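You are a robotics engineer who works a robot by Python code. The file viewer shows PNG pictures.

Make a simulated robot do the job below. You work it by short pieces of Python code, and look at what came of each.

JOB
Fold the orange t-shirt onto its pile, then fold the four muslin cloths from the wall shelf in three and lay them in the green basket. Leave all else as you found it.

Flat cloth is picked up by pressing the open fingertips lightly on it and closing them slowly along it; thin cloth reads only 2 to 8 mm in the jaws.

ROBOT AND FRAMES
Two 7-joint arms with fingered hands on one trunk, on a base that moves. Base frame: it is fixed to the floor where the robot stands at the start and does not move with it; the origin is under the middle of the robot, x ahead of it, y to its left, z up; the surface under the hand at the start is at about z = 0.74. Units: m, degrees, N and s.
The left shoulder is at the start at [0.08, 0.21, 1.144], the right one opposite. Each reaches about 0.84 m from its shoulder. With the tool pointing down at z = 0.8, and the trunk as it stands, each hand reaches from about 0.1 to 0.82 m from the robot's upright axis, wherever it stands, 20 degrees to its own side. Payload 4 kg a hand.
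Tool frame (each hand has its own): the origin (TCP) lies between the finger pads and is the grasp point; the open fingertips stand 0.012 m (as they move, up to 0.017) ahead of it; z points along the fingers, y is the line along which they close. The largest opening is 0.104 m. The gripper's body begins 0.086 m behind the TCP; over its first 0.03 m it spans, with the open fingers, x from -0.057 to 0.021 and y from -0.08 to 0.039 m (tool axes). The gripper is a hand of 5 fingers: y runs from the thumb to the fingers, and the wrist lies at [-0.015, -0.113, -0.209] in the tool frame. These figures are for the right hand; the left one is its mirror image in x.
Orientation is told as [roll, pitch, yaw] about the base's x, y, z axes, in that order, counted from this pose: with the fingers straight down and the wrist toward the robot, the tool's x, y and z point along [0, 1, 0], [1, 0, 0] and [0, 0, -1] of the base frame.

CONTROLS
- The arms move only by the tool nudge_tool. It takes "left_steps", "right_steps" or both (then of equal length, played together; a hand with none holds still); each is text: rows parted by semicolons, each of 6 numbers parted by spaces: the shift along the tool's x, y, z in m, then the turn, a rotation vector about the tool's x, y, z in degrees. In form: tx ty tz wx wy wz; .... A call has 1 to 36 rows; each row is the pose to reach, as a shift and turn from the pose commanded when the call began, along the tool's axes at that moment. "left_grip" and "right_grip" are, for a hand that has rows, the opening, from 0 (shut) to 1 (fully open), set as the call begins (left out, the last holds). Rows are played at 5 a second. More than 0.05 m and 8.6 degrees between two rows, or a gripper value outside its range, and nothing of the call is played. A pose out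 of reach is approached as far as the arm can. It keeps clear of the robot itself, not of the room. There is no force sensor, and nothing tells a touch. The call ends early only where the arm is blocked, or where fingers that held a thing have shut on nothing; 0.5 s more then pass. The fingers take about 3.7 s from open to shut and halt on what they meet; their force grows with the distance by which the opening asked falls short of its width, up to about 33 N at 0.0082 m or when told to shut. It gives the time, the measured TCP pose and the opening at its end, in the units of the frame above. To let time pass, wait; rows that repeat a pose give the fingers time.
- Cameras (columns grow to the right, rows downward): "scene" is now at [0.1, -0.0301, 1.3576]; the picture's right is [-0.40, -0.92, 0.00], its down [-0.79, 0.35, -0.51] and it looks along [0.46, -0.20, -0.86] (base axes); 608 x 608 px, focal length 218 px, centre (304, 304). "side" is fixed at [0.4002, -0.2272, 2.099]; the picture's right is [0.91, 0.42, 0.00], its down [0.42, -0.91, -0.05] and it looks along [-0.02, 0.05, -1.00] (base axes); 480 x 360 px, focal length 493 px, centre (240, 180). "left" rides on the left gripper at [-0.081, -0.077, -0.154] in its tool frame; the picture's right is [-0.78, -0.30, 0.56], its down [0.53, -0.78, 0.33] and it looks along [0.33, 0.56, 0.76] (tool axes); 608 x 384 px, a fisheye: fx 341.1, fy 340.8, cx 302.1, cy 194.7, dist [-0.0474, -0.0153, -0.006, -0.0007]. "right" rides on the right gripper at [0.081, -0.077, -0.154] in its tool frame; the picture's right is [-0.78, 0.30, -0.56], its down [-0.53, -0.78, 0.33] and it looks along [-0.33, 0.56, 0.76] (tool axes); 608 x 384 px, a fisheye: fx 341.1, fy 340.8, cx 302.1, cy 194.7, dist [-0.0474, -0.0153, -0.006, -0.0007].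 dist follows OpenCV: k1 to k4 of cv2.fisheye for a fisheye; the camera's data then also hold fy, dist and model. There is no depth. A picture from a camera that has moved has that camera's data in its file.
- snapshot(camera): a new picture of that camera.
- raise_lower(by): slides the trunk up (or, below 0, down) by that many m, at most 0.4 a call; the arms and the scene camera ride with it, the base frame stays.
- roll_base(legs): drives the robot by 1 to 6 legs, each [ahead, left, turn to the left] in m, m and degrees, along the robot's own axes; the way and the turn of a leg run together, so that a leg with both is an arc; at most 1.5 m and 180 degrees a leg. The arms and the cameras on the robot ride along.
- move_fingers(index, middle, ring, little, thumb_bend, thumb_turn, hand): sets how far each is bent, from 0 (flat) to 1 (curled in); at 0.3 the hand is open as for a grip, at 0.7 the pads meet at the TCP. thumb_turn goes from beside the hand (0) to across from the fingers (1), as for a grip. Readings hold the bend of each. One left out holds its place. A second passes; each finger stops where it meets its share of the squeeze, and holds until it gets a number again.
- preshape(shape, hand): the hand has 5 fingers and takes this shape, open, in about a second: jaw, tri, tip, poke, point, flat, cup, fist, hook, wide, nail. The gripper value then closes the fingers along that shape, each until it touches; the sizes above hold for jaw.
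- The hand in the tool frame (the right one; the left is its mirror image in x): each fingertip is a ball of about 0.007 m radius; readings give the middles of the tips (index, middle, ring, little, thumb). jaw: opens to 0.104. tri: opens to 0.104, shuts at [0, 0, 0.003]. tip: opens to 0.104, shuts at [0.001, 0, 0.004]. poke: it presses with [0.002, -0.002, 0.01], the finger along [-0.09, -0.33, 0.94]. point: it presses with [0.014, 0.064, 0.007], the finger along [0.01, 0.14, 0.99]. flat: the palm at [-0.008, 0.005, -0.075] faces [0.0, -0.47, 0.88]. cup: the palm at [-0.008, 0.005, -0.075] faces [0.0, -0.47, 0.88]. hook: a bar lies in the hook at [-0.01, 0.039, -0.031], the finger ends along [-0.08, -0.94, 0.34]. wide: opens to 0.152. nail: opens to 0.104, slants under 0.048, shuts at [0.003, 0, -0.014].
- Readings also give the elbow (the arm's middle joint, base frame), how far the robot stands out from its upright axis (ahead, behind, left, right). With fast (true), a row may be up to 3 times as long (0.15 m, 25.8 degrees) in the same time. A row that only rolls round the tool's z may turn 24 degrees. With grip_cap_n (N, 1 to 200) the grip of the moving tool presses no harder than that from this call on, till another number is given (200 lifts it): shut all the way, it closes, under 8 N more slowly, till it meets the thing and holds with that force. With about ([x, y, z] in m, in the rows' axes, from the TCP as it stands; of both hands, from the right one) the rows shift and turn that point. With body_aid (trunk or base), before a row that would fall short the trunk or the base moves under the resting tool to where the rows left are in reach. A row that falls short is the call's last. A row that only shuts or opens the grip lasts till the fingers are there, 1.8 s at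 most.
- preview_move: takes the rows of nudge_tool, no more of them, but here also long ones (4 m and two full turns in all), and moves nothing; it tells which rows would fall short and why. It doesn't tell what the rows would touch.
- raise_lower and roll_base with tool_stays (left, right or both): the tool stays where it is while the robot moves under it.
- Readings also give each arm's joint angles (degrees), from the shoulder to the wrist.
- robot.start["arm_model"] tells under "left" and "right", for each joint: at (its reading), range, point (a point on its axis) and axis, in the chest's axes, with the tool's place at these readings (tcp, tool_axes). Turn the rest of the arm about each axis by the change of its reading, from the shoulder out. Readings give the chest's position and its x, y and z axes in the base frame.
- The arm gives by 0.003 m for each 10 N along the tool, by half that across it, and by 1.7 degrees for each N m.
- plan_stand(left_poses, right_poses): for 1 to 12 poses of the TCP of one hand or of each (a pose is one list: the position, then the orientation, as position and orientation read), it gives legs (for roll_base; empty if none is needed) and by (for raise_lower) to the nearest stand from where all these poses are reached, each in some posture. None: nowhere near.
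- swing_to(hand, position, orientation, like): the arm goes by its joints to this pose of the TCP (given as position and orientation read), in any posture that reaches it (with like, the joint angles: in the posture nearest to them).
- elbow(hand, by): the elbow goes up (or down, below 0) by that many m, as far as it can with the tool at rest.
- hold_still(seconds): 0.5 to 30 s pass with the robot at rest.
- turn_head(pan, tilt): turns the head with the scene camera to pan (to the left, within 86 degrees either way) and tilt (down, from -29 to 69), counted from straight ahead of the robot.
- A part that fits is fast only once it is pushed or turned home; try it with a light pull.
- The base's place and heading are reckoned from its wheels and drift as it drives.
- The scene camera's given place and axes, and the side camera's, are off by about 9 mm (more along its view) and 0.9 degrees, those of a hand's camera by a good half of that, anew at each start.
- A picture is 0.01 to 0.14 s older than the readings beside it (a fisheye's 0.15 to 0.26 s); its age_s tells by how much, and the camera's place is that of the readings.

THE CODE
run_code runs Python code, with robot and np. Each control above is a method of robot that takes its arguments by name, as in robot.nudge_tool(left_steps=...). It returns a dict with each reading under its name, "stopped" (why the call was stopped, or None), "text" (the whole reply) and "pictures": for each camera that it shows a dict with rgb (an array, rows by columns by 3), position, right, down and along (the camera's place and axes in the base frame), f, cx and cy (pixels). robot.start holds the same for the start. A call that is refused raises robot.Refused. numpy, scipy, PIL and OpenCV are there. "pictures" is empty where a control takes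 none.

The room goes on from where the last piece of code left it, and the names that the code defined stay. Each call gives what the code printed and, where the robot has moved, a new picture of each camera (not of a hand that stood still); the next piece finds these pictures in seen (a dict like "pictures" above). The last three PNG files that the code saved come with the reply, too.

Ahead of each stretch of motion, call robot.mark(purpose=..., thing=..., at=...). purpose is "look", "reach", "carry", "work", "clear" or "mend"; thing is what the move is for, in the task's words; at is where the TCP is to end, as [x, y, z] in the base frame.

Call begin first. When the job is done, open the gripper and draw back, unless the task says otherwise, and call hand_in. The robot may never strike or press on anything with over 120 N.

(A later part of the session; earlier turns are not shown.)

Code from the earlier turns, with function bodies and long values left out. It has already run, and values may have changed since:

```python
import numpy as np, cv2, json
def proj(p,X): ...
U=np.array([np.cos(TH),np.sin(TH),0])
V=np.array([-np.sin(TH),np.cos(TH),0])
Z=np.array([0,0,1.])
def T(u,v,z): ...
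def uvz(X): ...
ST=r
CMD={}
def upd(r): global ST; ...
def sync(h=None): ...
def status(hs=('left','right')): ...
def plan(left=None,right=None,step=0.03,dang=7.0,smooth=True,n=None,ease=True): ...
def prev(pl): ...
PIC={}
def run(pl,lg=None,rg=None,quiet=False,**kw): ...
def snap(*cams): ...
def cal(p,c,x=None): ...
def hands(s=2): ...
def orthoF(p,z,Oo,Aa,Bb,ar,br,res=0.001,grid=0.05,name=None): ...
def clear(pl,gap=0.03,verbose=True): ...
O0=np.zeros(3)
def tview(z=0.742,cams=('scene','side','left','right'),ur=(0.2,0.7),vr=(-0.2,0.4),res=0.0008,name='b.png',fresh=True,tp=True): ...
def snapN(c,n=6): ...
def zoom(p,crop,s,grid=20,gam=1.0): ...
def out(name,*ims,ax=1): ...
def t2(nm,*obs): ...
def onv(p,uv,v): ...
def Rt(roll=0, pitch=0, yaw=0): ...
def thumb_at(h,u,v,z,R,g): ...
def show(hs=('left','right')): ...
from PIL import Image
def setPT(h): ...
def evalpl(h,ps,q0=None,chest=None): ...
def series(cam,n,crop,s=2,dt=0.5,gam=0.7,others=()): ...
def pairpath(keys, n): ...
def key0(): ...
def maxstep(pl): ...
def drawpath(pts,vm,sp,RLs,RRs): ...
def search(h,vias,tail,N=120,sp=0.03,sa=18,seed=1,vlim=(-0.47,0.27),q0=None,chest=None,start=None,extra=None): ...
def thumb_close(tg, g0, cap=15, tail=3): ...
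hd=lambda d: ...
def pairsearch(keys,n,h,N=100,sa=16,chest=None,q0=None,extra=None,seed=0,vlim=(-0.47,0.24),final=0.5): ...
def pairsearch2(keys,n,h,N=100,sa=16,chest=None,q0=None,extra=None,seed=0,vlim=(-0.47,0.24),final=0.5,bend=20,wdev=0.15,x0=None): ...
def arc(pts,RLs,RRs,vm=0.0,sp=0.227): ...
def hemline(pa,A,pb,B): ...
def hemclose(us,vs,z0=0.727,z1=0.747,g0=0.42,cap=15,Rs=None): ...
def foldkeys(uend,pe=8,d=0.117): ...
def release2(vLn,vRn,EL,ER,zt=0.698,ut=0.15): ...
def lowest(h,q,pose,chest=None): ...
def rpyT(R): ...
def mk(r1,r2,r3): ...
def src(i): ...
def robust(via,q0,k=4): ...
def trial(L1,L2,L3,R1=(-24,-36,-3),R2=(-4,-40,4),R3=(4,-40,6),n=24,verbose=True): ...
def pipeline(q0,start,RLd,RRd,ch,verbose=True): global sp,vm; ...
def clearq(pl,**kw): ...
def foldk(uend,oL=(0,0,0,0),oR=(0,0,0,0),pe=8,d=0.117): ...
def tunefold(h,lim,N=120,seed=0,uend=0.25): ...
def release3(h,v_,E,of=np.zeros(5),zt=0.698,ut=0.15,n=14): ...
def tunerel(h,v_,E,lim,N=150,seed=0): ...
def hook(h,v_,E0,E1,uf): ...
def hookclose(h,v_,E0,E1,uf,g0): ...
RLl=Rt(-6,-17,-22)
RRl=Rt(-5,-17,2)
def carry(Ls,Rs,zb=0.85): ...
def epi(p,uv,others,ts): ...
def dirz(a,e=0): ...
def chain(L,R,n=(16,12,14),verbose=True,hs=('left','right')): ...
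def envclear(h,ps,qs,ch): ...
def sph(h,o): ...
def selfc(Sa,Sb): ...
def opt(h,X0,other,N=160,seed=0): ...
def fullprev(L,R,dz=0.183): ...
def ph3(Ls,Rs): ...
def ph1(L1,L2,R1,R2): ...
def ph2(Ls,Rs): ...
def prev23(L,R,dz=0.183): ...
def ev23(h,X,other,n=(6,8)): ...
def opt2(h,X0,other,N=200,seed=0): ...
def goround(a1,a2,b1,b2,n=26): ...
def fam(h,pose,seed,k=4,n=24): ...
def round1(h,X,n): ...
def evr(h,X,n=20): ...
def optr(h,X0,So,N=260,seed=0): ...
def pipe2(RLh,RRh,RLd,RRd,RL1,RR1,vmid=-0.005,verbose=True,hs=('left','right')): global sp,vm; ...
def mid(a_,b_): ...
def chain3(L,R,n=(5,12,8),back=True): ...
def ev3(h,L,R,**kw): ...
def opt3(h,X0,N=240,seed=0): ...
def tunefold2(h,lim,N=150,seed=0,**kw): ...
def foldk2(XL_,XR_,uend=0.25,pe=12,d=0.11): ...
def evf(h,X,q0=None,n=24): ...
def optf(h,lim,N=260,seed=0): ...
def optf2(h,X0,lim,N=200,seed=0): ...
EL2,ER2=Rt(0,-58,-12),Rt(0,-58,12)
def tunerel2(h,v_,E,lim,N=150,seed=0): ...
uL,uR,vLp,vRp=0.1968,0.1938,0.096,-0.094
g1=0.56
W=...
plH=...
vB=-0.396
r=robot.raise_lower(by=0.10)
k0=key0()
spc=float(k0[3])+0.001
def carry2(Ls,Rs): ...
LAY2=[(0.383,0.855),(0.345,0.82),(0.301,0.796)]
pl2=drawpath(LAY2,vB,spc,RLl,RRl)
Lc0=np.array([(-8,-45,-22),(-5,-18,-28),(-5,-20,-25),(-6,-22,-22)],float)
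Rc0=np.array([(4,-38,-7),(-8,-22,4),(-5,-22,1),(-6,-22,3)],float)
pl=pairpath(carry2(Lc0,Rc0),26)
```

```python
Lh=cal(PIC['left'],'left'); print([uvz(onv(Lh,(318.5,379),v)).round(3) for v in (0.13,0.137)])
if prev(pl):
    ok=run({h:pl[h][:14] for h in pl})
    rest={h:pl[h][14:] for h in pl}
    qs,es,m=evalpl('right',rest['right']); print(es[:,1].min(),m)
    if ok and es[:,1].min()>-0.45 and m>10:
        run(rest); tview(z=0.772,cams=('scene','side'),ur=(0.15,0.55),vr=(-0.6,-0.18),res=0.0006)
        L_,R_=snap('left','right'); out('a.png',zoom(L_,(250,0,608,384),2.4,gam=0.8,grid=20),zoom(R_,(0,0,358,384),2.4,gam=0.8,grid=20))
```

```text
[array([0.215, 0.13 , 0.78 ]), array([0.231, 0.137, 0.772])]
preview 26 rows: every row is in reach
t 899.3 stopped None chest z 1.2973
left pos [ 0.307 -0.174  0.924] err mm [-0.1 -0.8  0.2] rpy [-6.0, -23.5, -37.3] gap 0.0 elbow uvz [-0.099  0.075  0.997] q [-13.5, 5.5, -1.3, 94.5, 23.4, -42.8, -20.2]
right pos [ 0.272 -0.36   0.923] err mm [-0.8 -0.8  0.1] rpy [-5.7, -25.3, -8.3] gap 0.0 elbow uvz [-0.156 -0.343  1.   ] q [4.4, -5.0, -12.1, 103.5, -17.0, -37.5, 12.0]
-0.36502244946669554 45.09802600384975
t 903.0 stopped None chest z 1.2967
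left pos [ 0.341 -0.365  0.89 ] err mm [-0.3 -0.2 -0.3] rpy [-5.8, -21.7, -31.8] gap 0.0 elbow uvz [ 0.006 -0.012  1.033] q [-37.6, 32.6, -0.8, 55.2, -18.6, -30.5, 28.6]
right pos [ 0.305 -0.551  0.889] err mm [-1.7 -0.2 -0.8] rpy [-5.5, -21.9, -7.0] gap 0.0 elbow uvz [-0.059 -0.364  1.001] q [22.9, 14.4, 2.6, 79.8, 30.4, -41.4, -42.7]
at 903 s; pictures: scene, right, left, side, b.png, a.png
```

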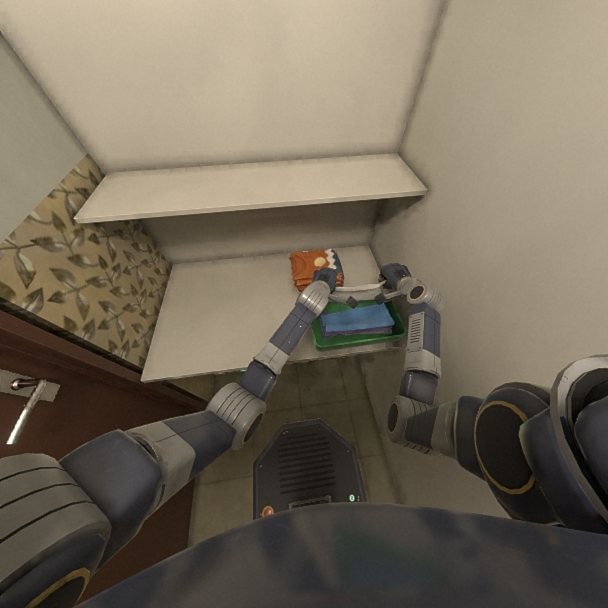

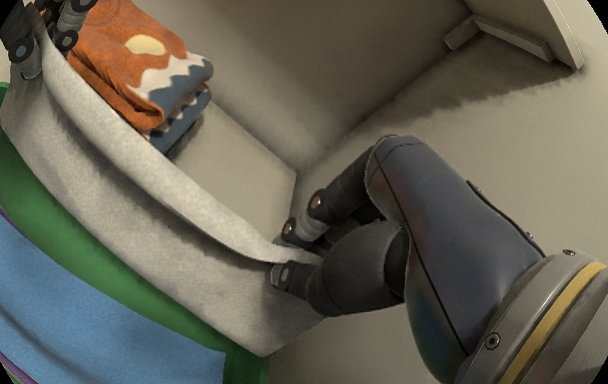

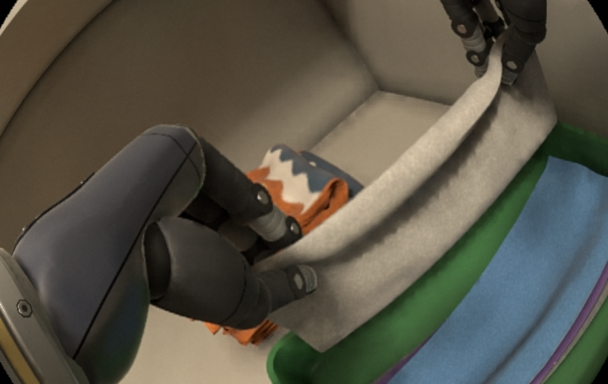

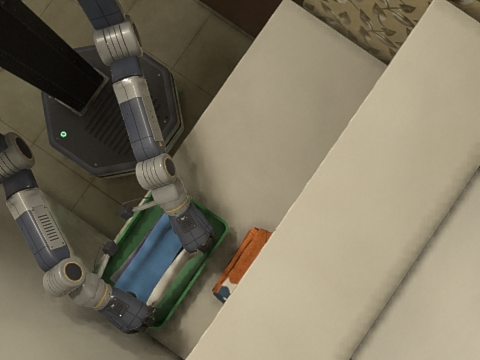

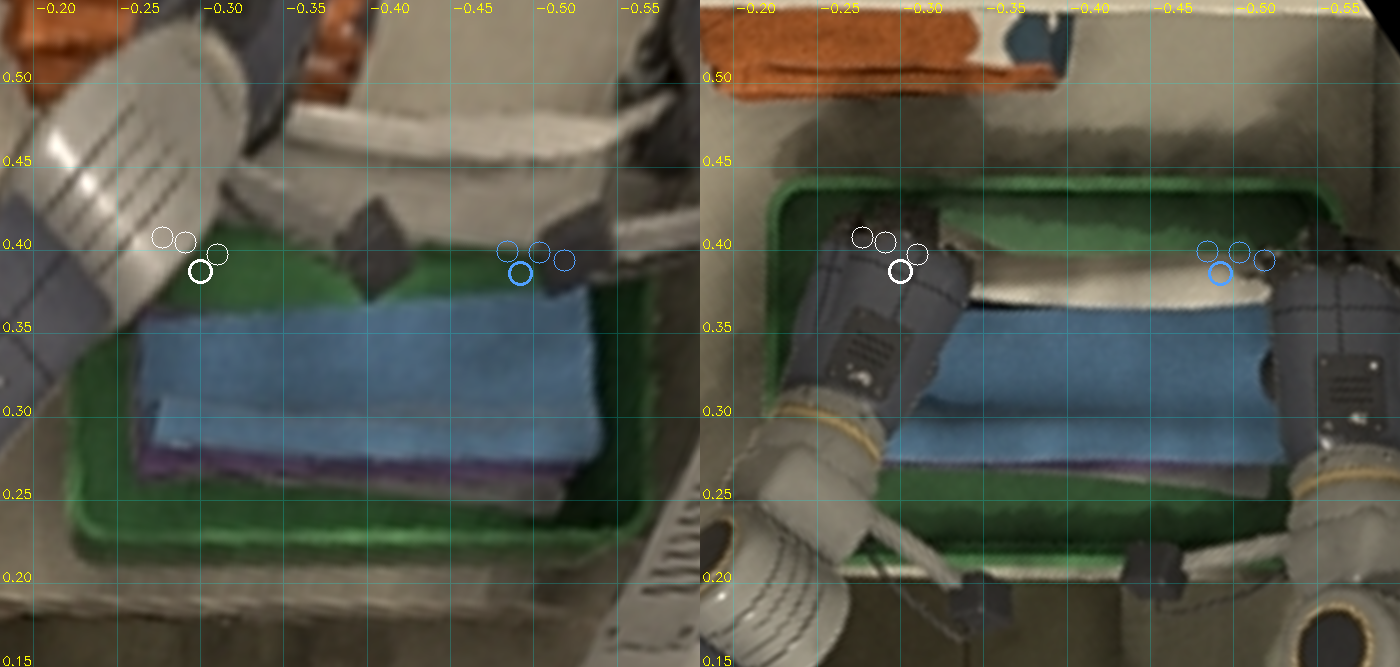

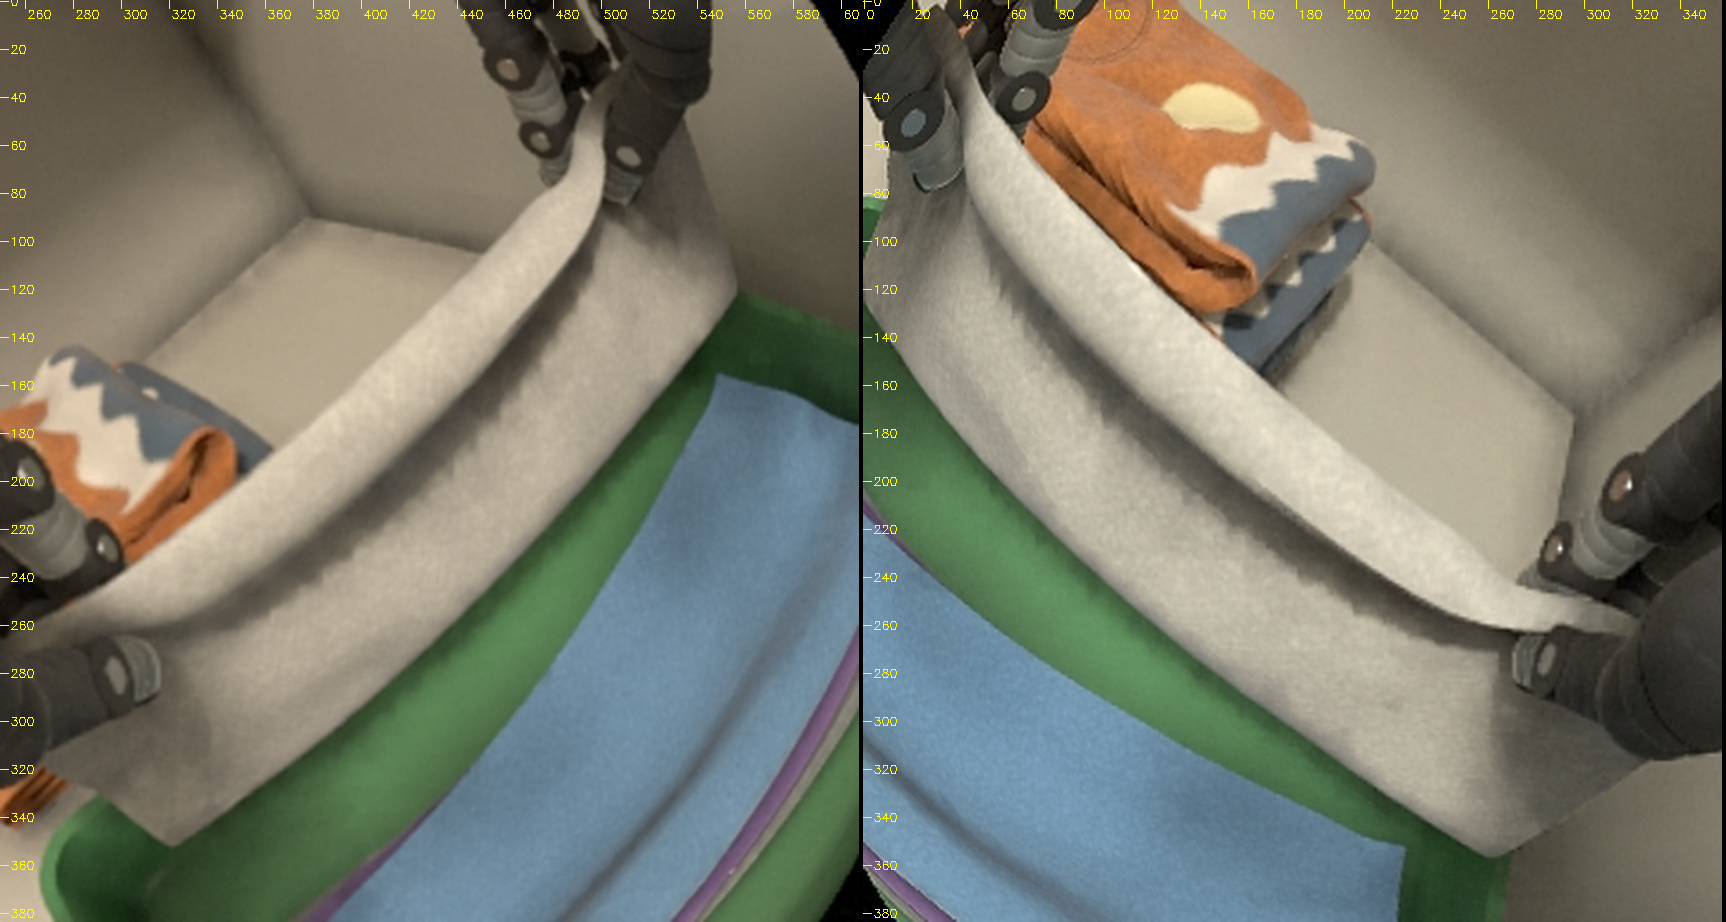

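```python
Lh,Rh_,Sn,Dn=[cal(snapN(c_,2),c_) for c_ in ('left','right','scene','side')]
t2('white R',(Lh,(557,121)),(Rh_,(262,357))); t2('white L',(Lh,(321,351)),(Rh_,(0,118)))
t2('blue far R',(Lh,(548,155)),(Rh_,(225,353)))
ims=[]
for z in (0.765,0.775,0.785):
    a_=orthoF(Lh,z,O0,U,V,(0.22,0.42),(-0.56,-0.24),res=0.0005); b_=orthoF(Dn,z,O0,U,V,(0.22,0.42),(-0.56,-0.24),res=0.0005); c_=orthoF(Sn,z,O0,U,V,(0.22,0.42),(-0.56,-0.24),res=0.0005)
    ims.append(np.hstack([a_,b_,c_]))
Image.fromarray(np.vstack(ims)).save('a.png')
```

```text
white R [ 0.366 -0.533  0.817] [0.7 0.7]
white L [ 0.405 -0.268  0.803] [0.1 0.1]
blue far R [ 0.375 -0.522  0.782] [1.4 1.4]
at 903 s; pictures: a.png
```

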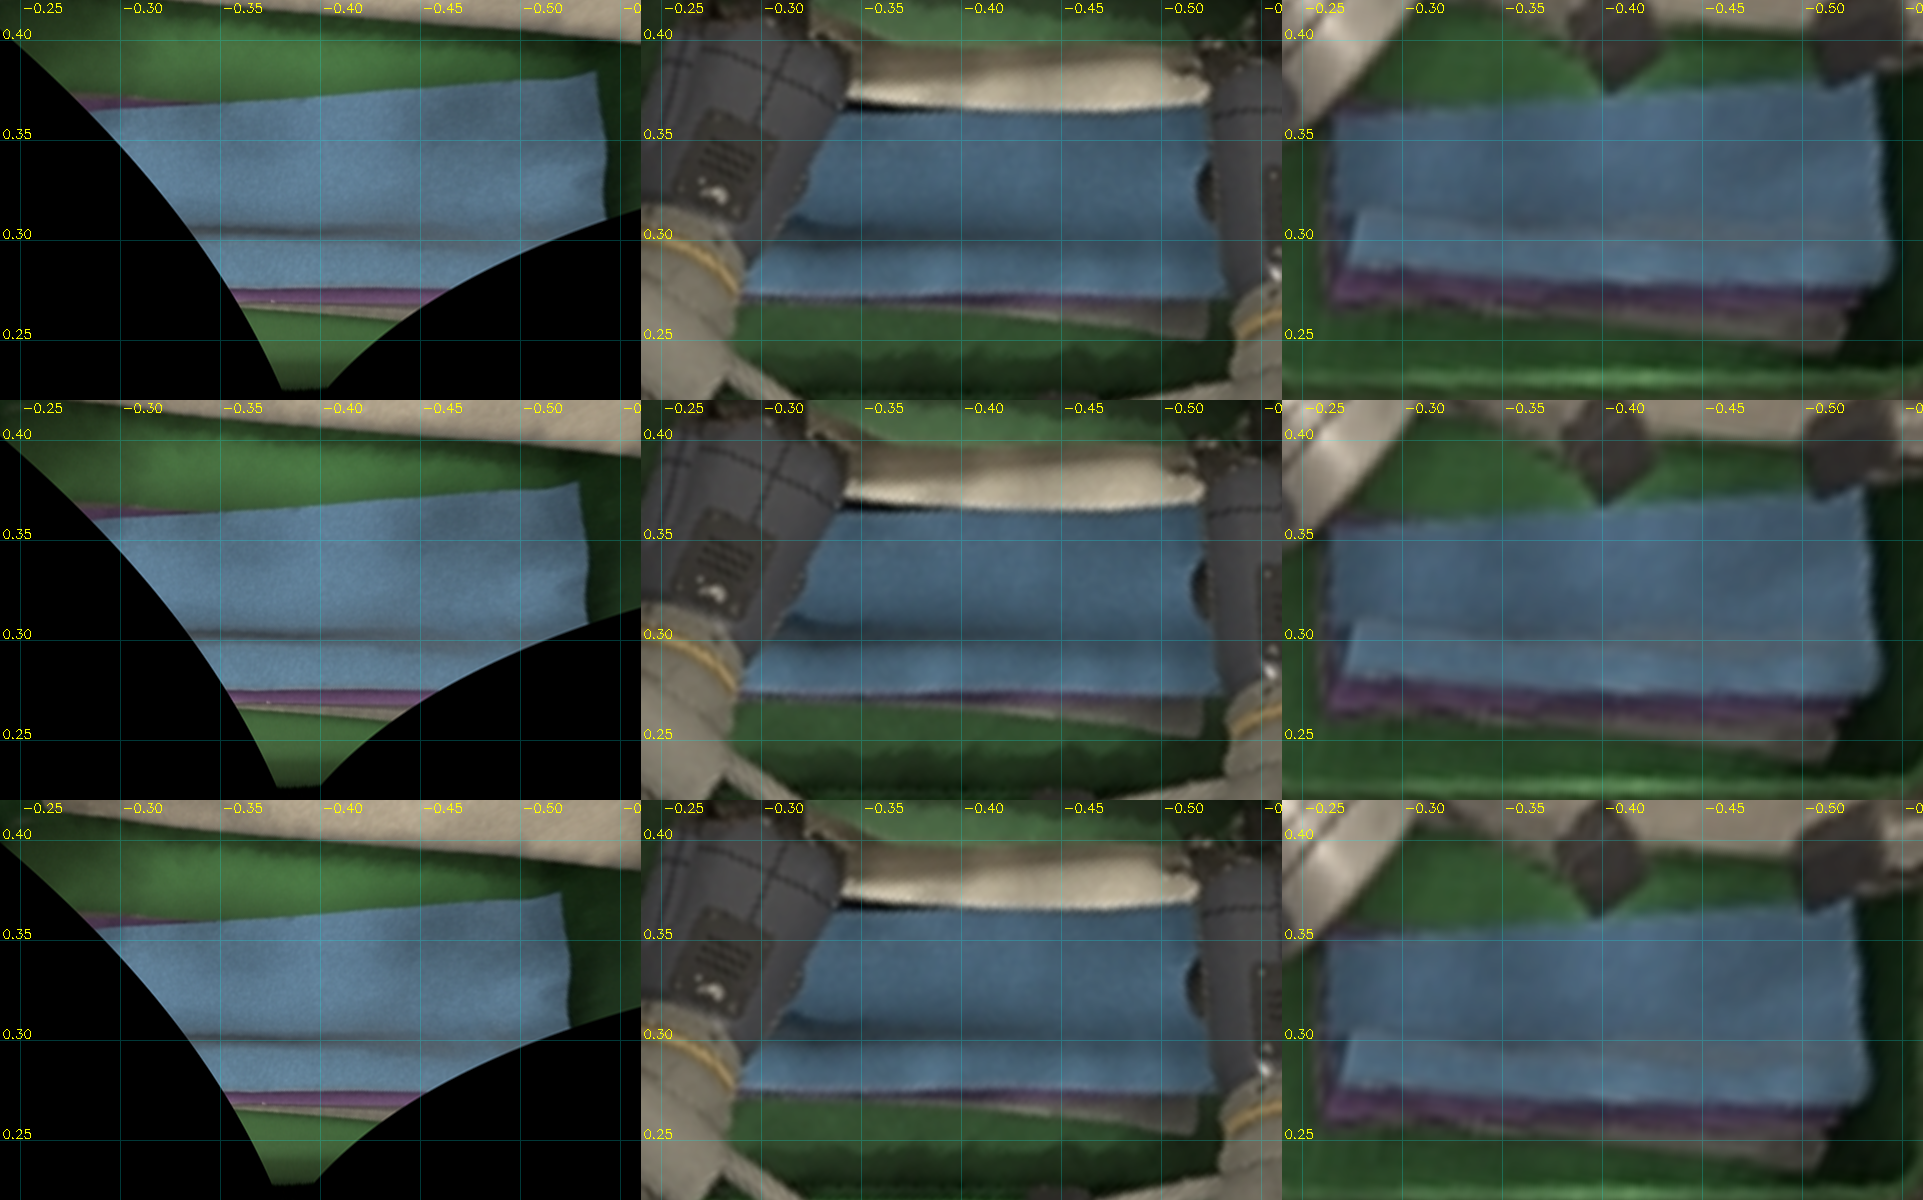

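```python
k=key0()
ks=[k,(0.2,T(0.387,vB,0.864),V,spc,Rt(-6,-25,-22),Rt(-6,-35,4)),(0.42,T(0.361,vB,0.853),V,spc,Rt(-6,-25,-22),Rt(-6,-36,4)),(0.72,T(0.329,vB,0.828),V,spc,Rt(-6,-22,-22),Rt(-5,-29,3)),(1,T(0.298,vB,0.799),V,spc,Rt(-6,-19,-22),Rt(-5,-21,2))]
pp=pairpath(ks,14); print(maxstep(pp)); c=clear(pp,gap=0); qs,es,m=evalpl('right',pp['right']); print(es[:,1].min(),m,np.abs(np.array(qs)[:,5]).min())
if prev(pp) and c>0.02 and es[:,1].min()>-0.45:
    run(pp); tview(z=0.778,cams=('scene','side'),ur=(0.15,0.55),vr=(-0.6,-0.18),res=0.0006)
    L_,R_=snap('left','right'); out('a.png',zoom(L_,(250,0,608,384),2.4,gam=0.8,grid=20),zoom(R_,(0,0,358,384),2.4,gam=0.8,grid=20))
```

```text
[(np.float64(0.012), np.float64(1.0)), (np.float64(0.012), np.float64(4.3))]
left end q [-49.  20.   3.  57. -37. -27.  50.] joint margin 51 (j4,row 2)
right end q [ 30.  -1.   3.  80.  49. -35. -66.] joint margin 65 (j2,row 13)
{'Rwall': (0.037, 'right', 'wrist', 3), 'basket': (0.038, 'right', 'thumb', 13), 'self': (0.035, 'cam', 'cam', 13)}
-0.3625778734618693 65.12093851461526 28.706603114380428
preview 14 rows: every row is in reach
t 906.5 stopped None chest z 1.2967
left pos [ 0.247 -0.349  0.804] err mm [-0.6  0.2  0.2] rpy [-5.9, -18.9, -31.7] gap 0.0 elbow uvz [-0.054  0.012  1.008] q [-48.7, 20.1, 3.1, 57.6, -36.5, -27.3, 49.6]
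right pos [ 0.211 -0.535  0.804] err mm [-1.3 -0.3 -0.1] rpy [-4.9, -21.1, -8.0] gap 0.0 elbow uvz [-0.133 -0.329  0.997] q [29.1, -1.3, 4.0, 80.3, 49.1, -35.0, -66.0]
at 907 s; pictures: scene, right, left, side, b.png, a.png
```

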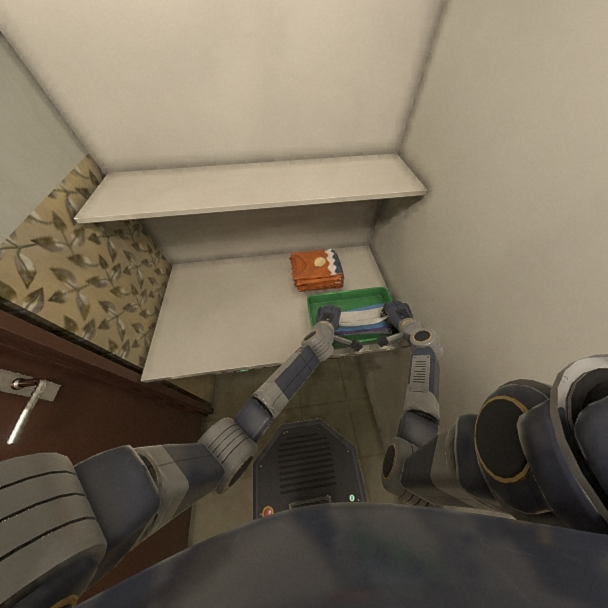

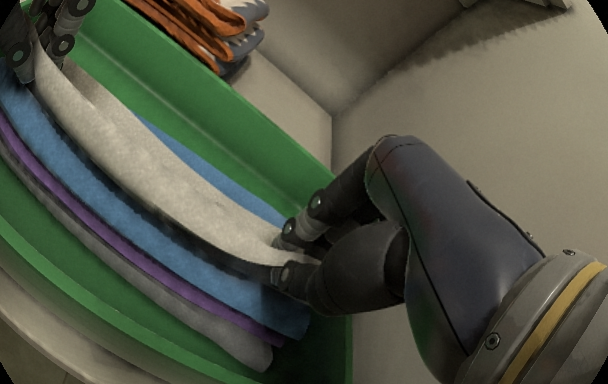

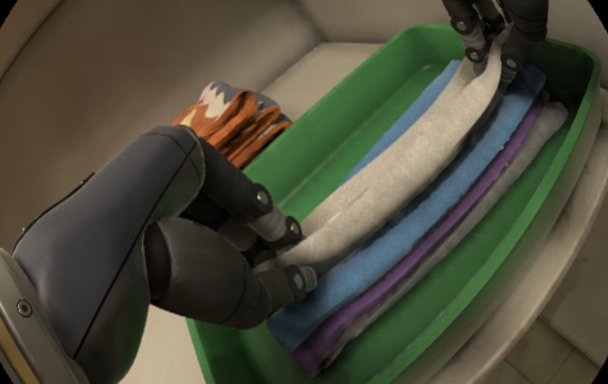

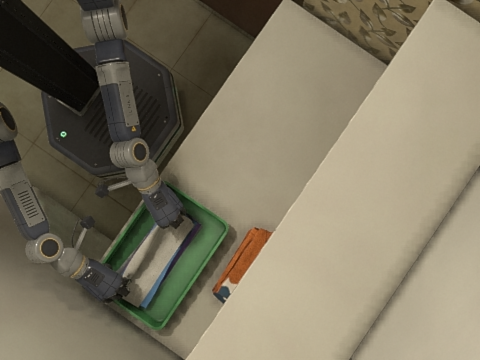

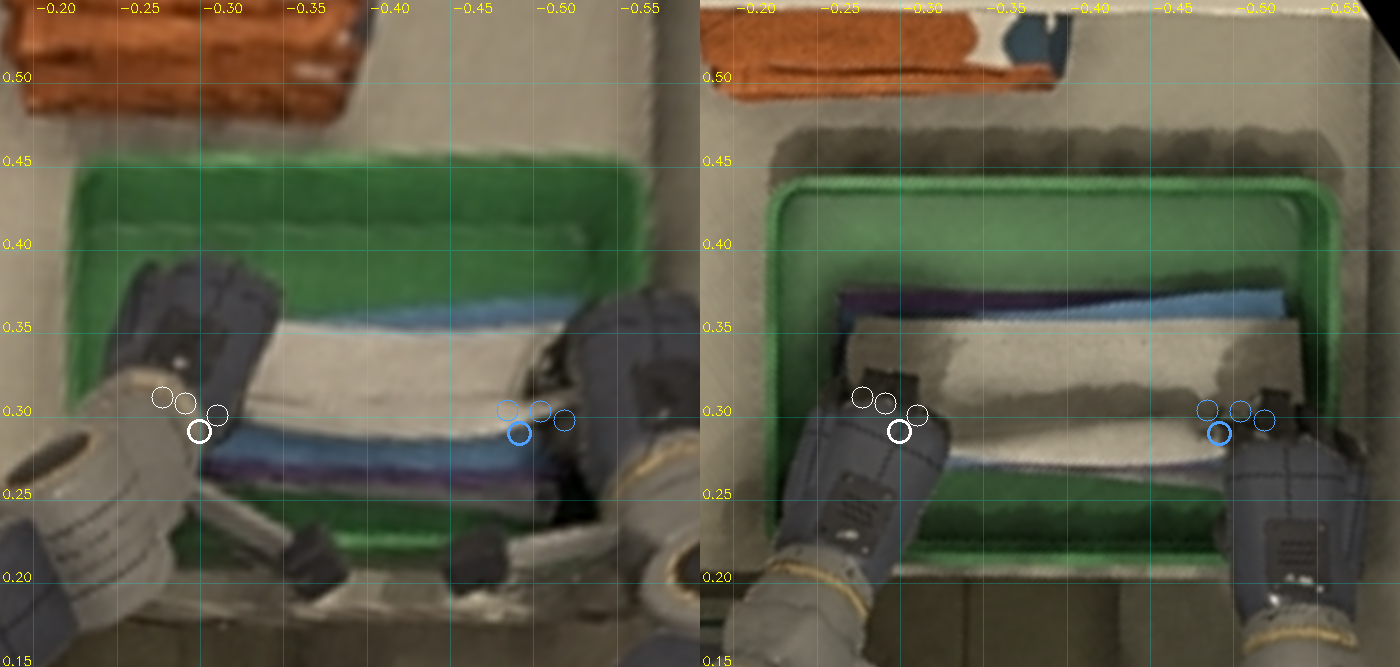

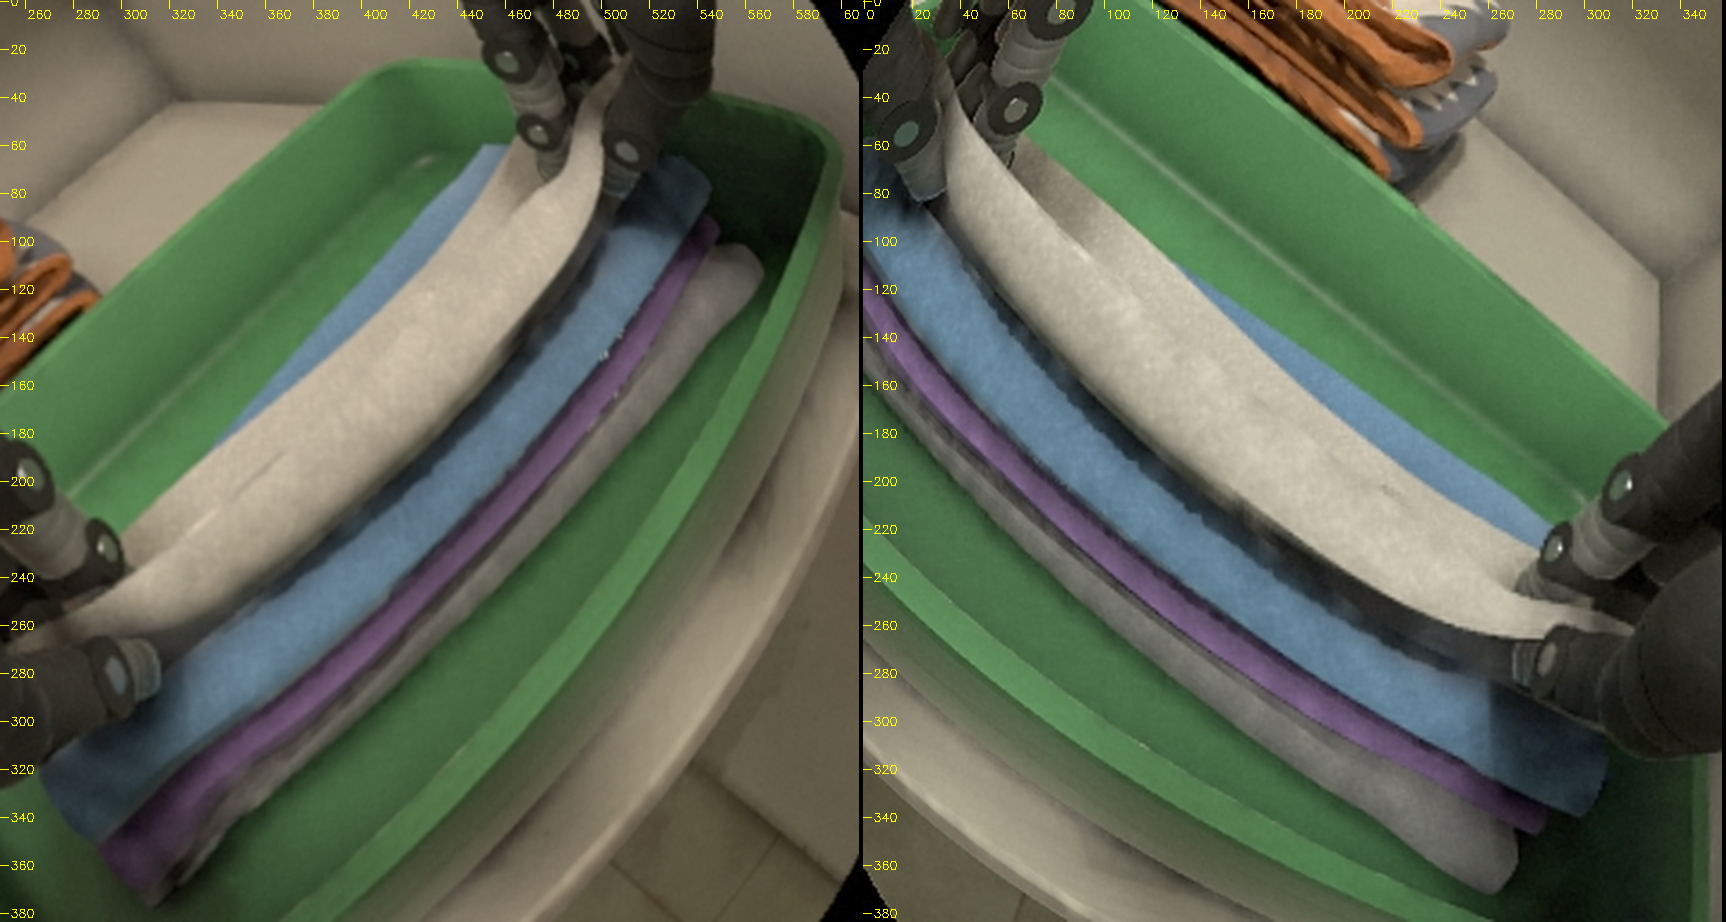

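```python
pl={}
for h in ('left','right'):
    p,R_0=CMD[h]
    ps=[(p+Z*0.0008*k-U*0.0025*k,R_0) for k in range(1,6)]
    ps+=[(p+du*U+dz*Z,R_0) for du,dz in [(-0.019,0.008),(-0.027,0.018),(-0.036,0.038),(-0.045,0.065),(-0.052,0.09),(-0.056,0.11)]]
    pl[h]=ps
c=clear(pl,gap=0.025); qs,es,m=evalpl('right',pl['right']); print(es[:,1].min(),m)
if prev(pl) and c>0.015:
    robot.mark(purpose='clear',thing='white muslin cloth',at=[round(float(x),3) for x in pl['right'][-1][0]])
    run(pl,lg=0.24,rg=0.24)
    tview(z=0.78,cams=('scene','side','left','right'),ur=(0.18,0.48),vr=(-0.6,-0.18),res=0.0005)
```

```text
left end q [-53.  14.   0.  85. -28. -50.  41.] joint margin 54 (j1,row 10)
right end q [ 32.  -9.   7. 107.  40. -54. -53.] joint margin 40 (j4,row 10)
{'Rwall': (0.043, 'right', 'wrist', 10), 'basket': (0.035, 'right', 'thumb', 2), 'self': (0.035, 'cam', 'cam', 10)}
-0.3298415328484546 39.6032064400889
preview 11 rows: every row is in reach
t 909.3 stopped None chest z 1.2967
left pos [ 0.192 -0.34   0.915] err mm [-0.3 -0.6  0.4] rpy [-5.8, -18.9, -31.7] gap 0.0263 elbow uvz [-0.076  0.033  1.001] q [-53.2, 14.4, -0.3, 85.8, -28.3, -50.5, 40.9]
right pos [ 0.155 -0.525  0.914] err mm [-2.1  0.1 -0.6] rpy [-4.9, -21.0, -8.0] gap 0.0259 elbow uvz [-0.166 -0.305  1.004] q [31.7, -9.2, 8.3, 107.9, 40.8, -53.8, -53.0]
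at 909 s; pictures: scene, right, left, side, b.png
```

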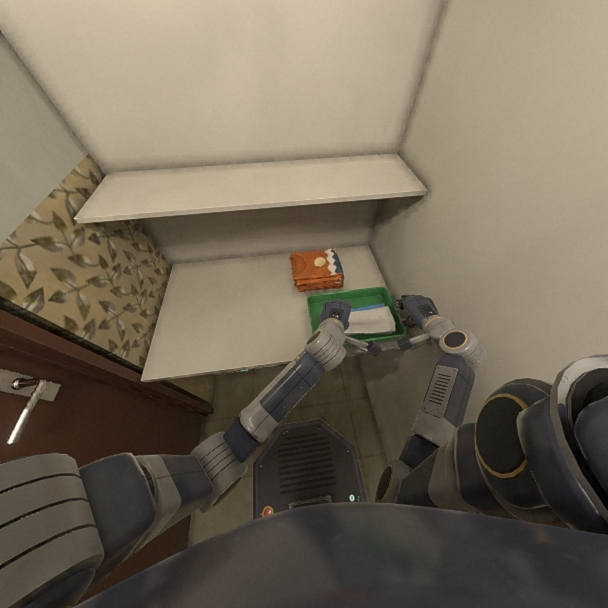

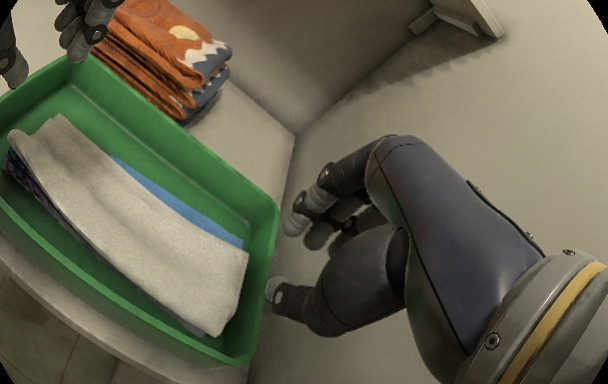

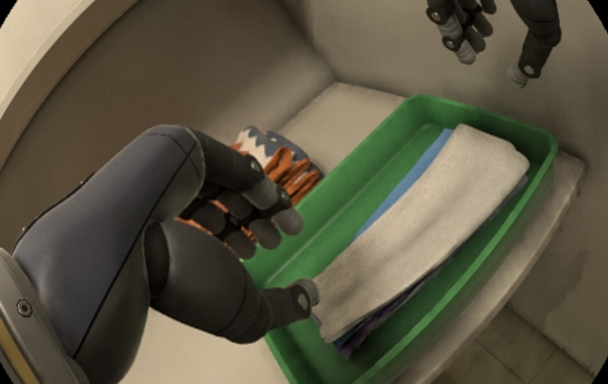

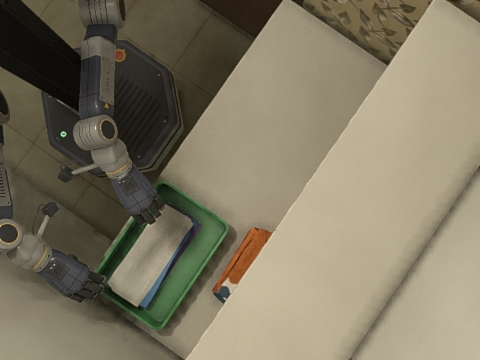

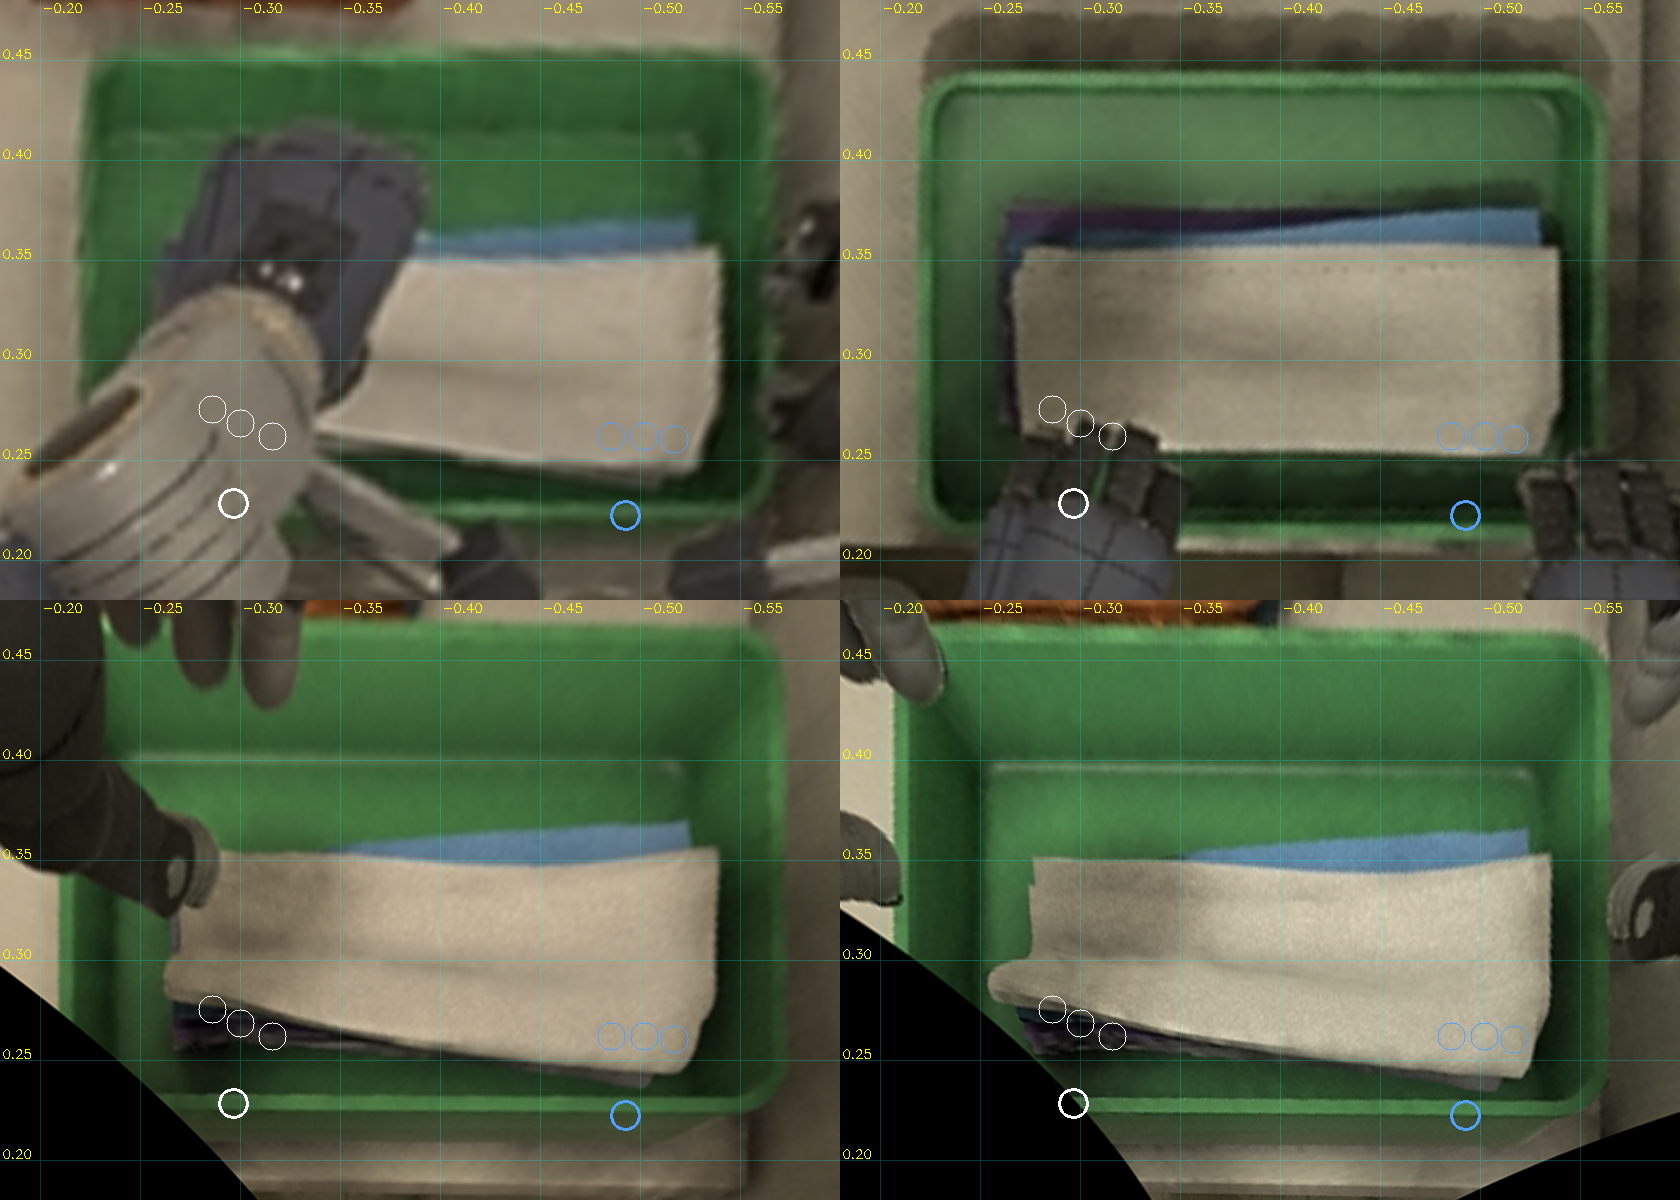

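```python
Lh,Rh_,Sn,Dn=[cal(snapN(c_,4),c_) for c_ in ('left','right','scene','side')]
out('a.png',zoom(Lh,(290,260,420,380),7,gam=0.8,grid=10),zoom(Rh_,(0,100,130,220),7,gam=0.8,grid=10))
out('b.png',zoom(Lh,(420,110,550,230),7,gam=0.8,grid=10),zoom(Rh_,(140,230,270,350),7,gam=0.8,grid=10))
t2('near left',(Lh,(327,341)),(Rh_,(12,132)))
t2('near right',(Lh,(529,164)),(Rh_,(217,336)))
t2('far right',(Lh,(459,124)),(Rh_,(249,254)))
t2('far left',(Dn,proj(Dn,T(0.356,-0.272,0.78))),(Rh_,(58,114)))
```

```text
near left [ 0.275 -0.267  0.797] [1.8 1.8]
near right [ 0.25  -0.528  0.769] [0.4 0.4]
far right [ 0.353 -0.535  0.781] [0.9 0.9]
far left [ 0.356 -0.273  0.772] [0.5 0.5]
at 909 s; pictures: a.png, b.png
```

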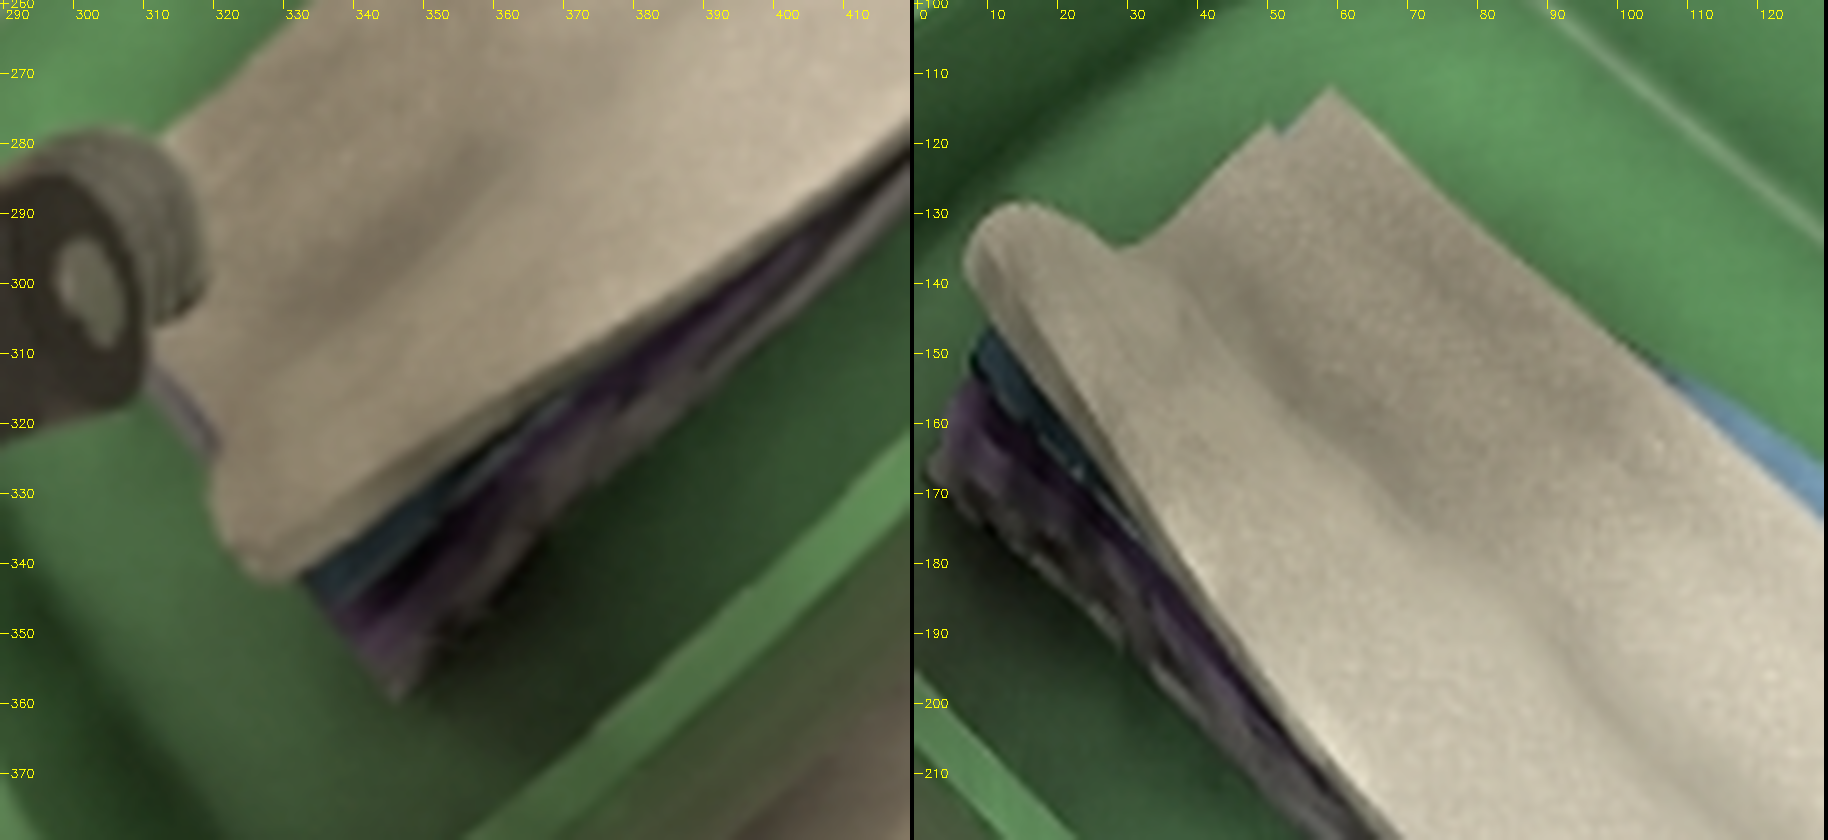

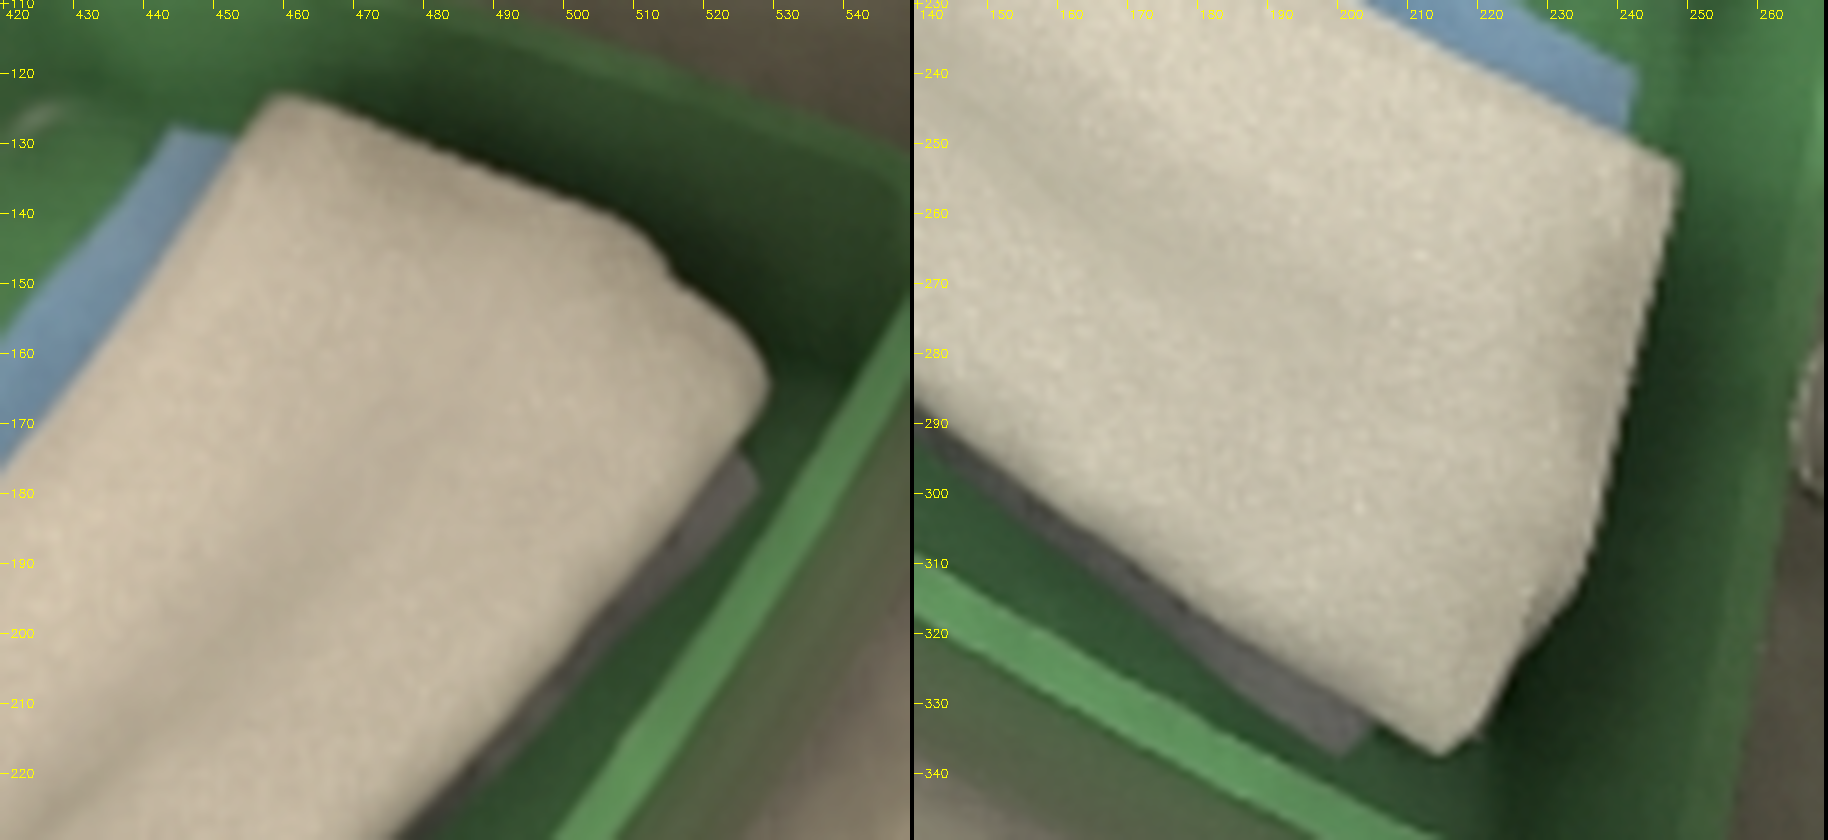

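```python
pl=plan(left=[(T(0.19,-0.19,0.955),Rt(-5,-20,-24)),(T(0.14,0.0,0.98),Rt(-3,-20,-22))],right=[(T(0.19,-0.43,0.945),Rt(-5,-21,0)),(T(0.14,-0.31,0.97),Rt(-3,-20,-2))],step=0.025)
c=clear(pl,gap=0.1); ok=True
for h in pl:
    qs,es,m=evalpl(h,pl[h]); print(h,round(m),es[:,1].min().round(3),es[:,1].max().round(3),es[-1].round(2),np.abs(np.array(qs)[:,5]).min().round()); ok&=es[:,1].min()>-0.45 and es[:,1].max()<0.25 and m>8
if prev(pl) and ok and c>0.02:
    robot.mark(purpose='clear',thing='white muslin cloth',at=[round(float(x),3) for x in pl['right'][-1][0]])
    run(pl,lg=1.0,rg=1.0)
    Sn,Dn=[cal(snapN(c_,4),c_) for c_ in ('scene','side')]
    out('a.png',zoom(Dn,(70,165,290,340),5,grid=0,gam=0.9)); out('b.png',zoom(Sn,(270,235,425,360),7,grid=0,gam=0.9))
    S0=robot.start['pictures']; out('c.png',S0['side']['rgb'],Dn['rgb'])
```

```text
left end q [-48. -48.  27. 136.  12. -35.  12.] joint margin 11 (j4,row 15)
right end q [ 38. -54. -25. 136.   6. -32. -35.] joint margin 11 (j4,row 15)
{'self': (0.041, 'cam', 'cam', 0)}
left 11 0.042 0.246 [-0.27  0.25  1.11] 35.0
right 11 -0.303 -0.194 [-0.32 -0.19  1.14] 32.0
preview 16 rows: every row is in reach
t 914.8 stopped None chest z 1.2971
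left pos [ 0.137 -0.024  0.981] err mm [-0.7 -0.6  0.5] rpy [-3.1, -19.9, -31.7] gap 0.0972 elbow uvz [-0.268  0.25   1.111] q [-49.2, -48.4, 27.3, 136.6, 10.8, -35.0, 14.5]
right pos [ 0.084 -0.328  0.971] err mm [-1.7  1.2  1.1] rpy [-2.7, -19.9, -11.9] gap 0.0976 elbow uvz [-0.337 -0.26   1.118] q [21.6, -49.8, -20.1, 136.5, -9.6, -31.7, -9.7]
at 916 s; pictures: scene, right, left, side, a.png, b.png, c.png
```

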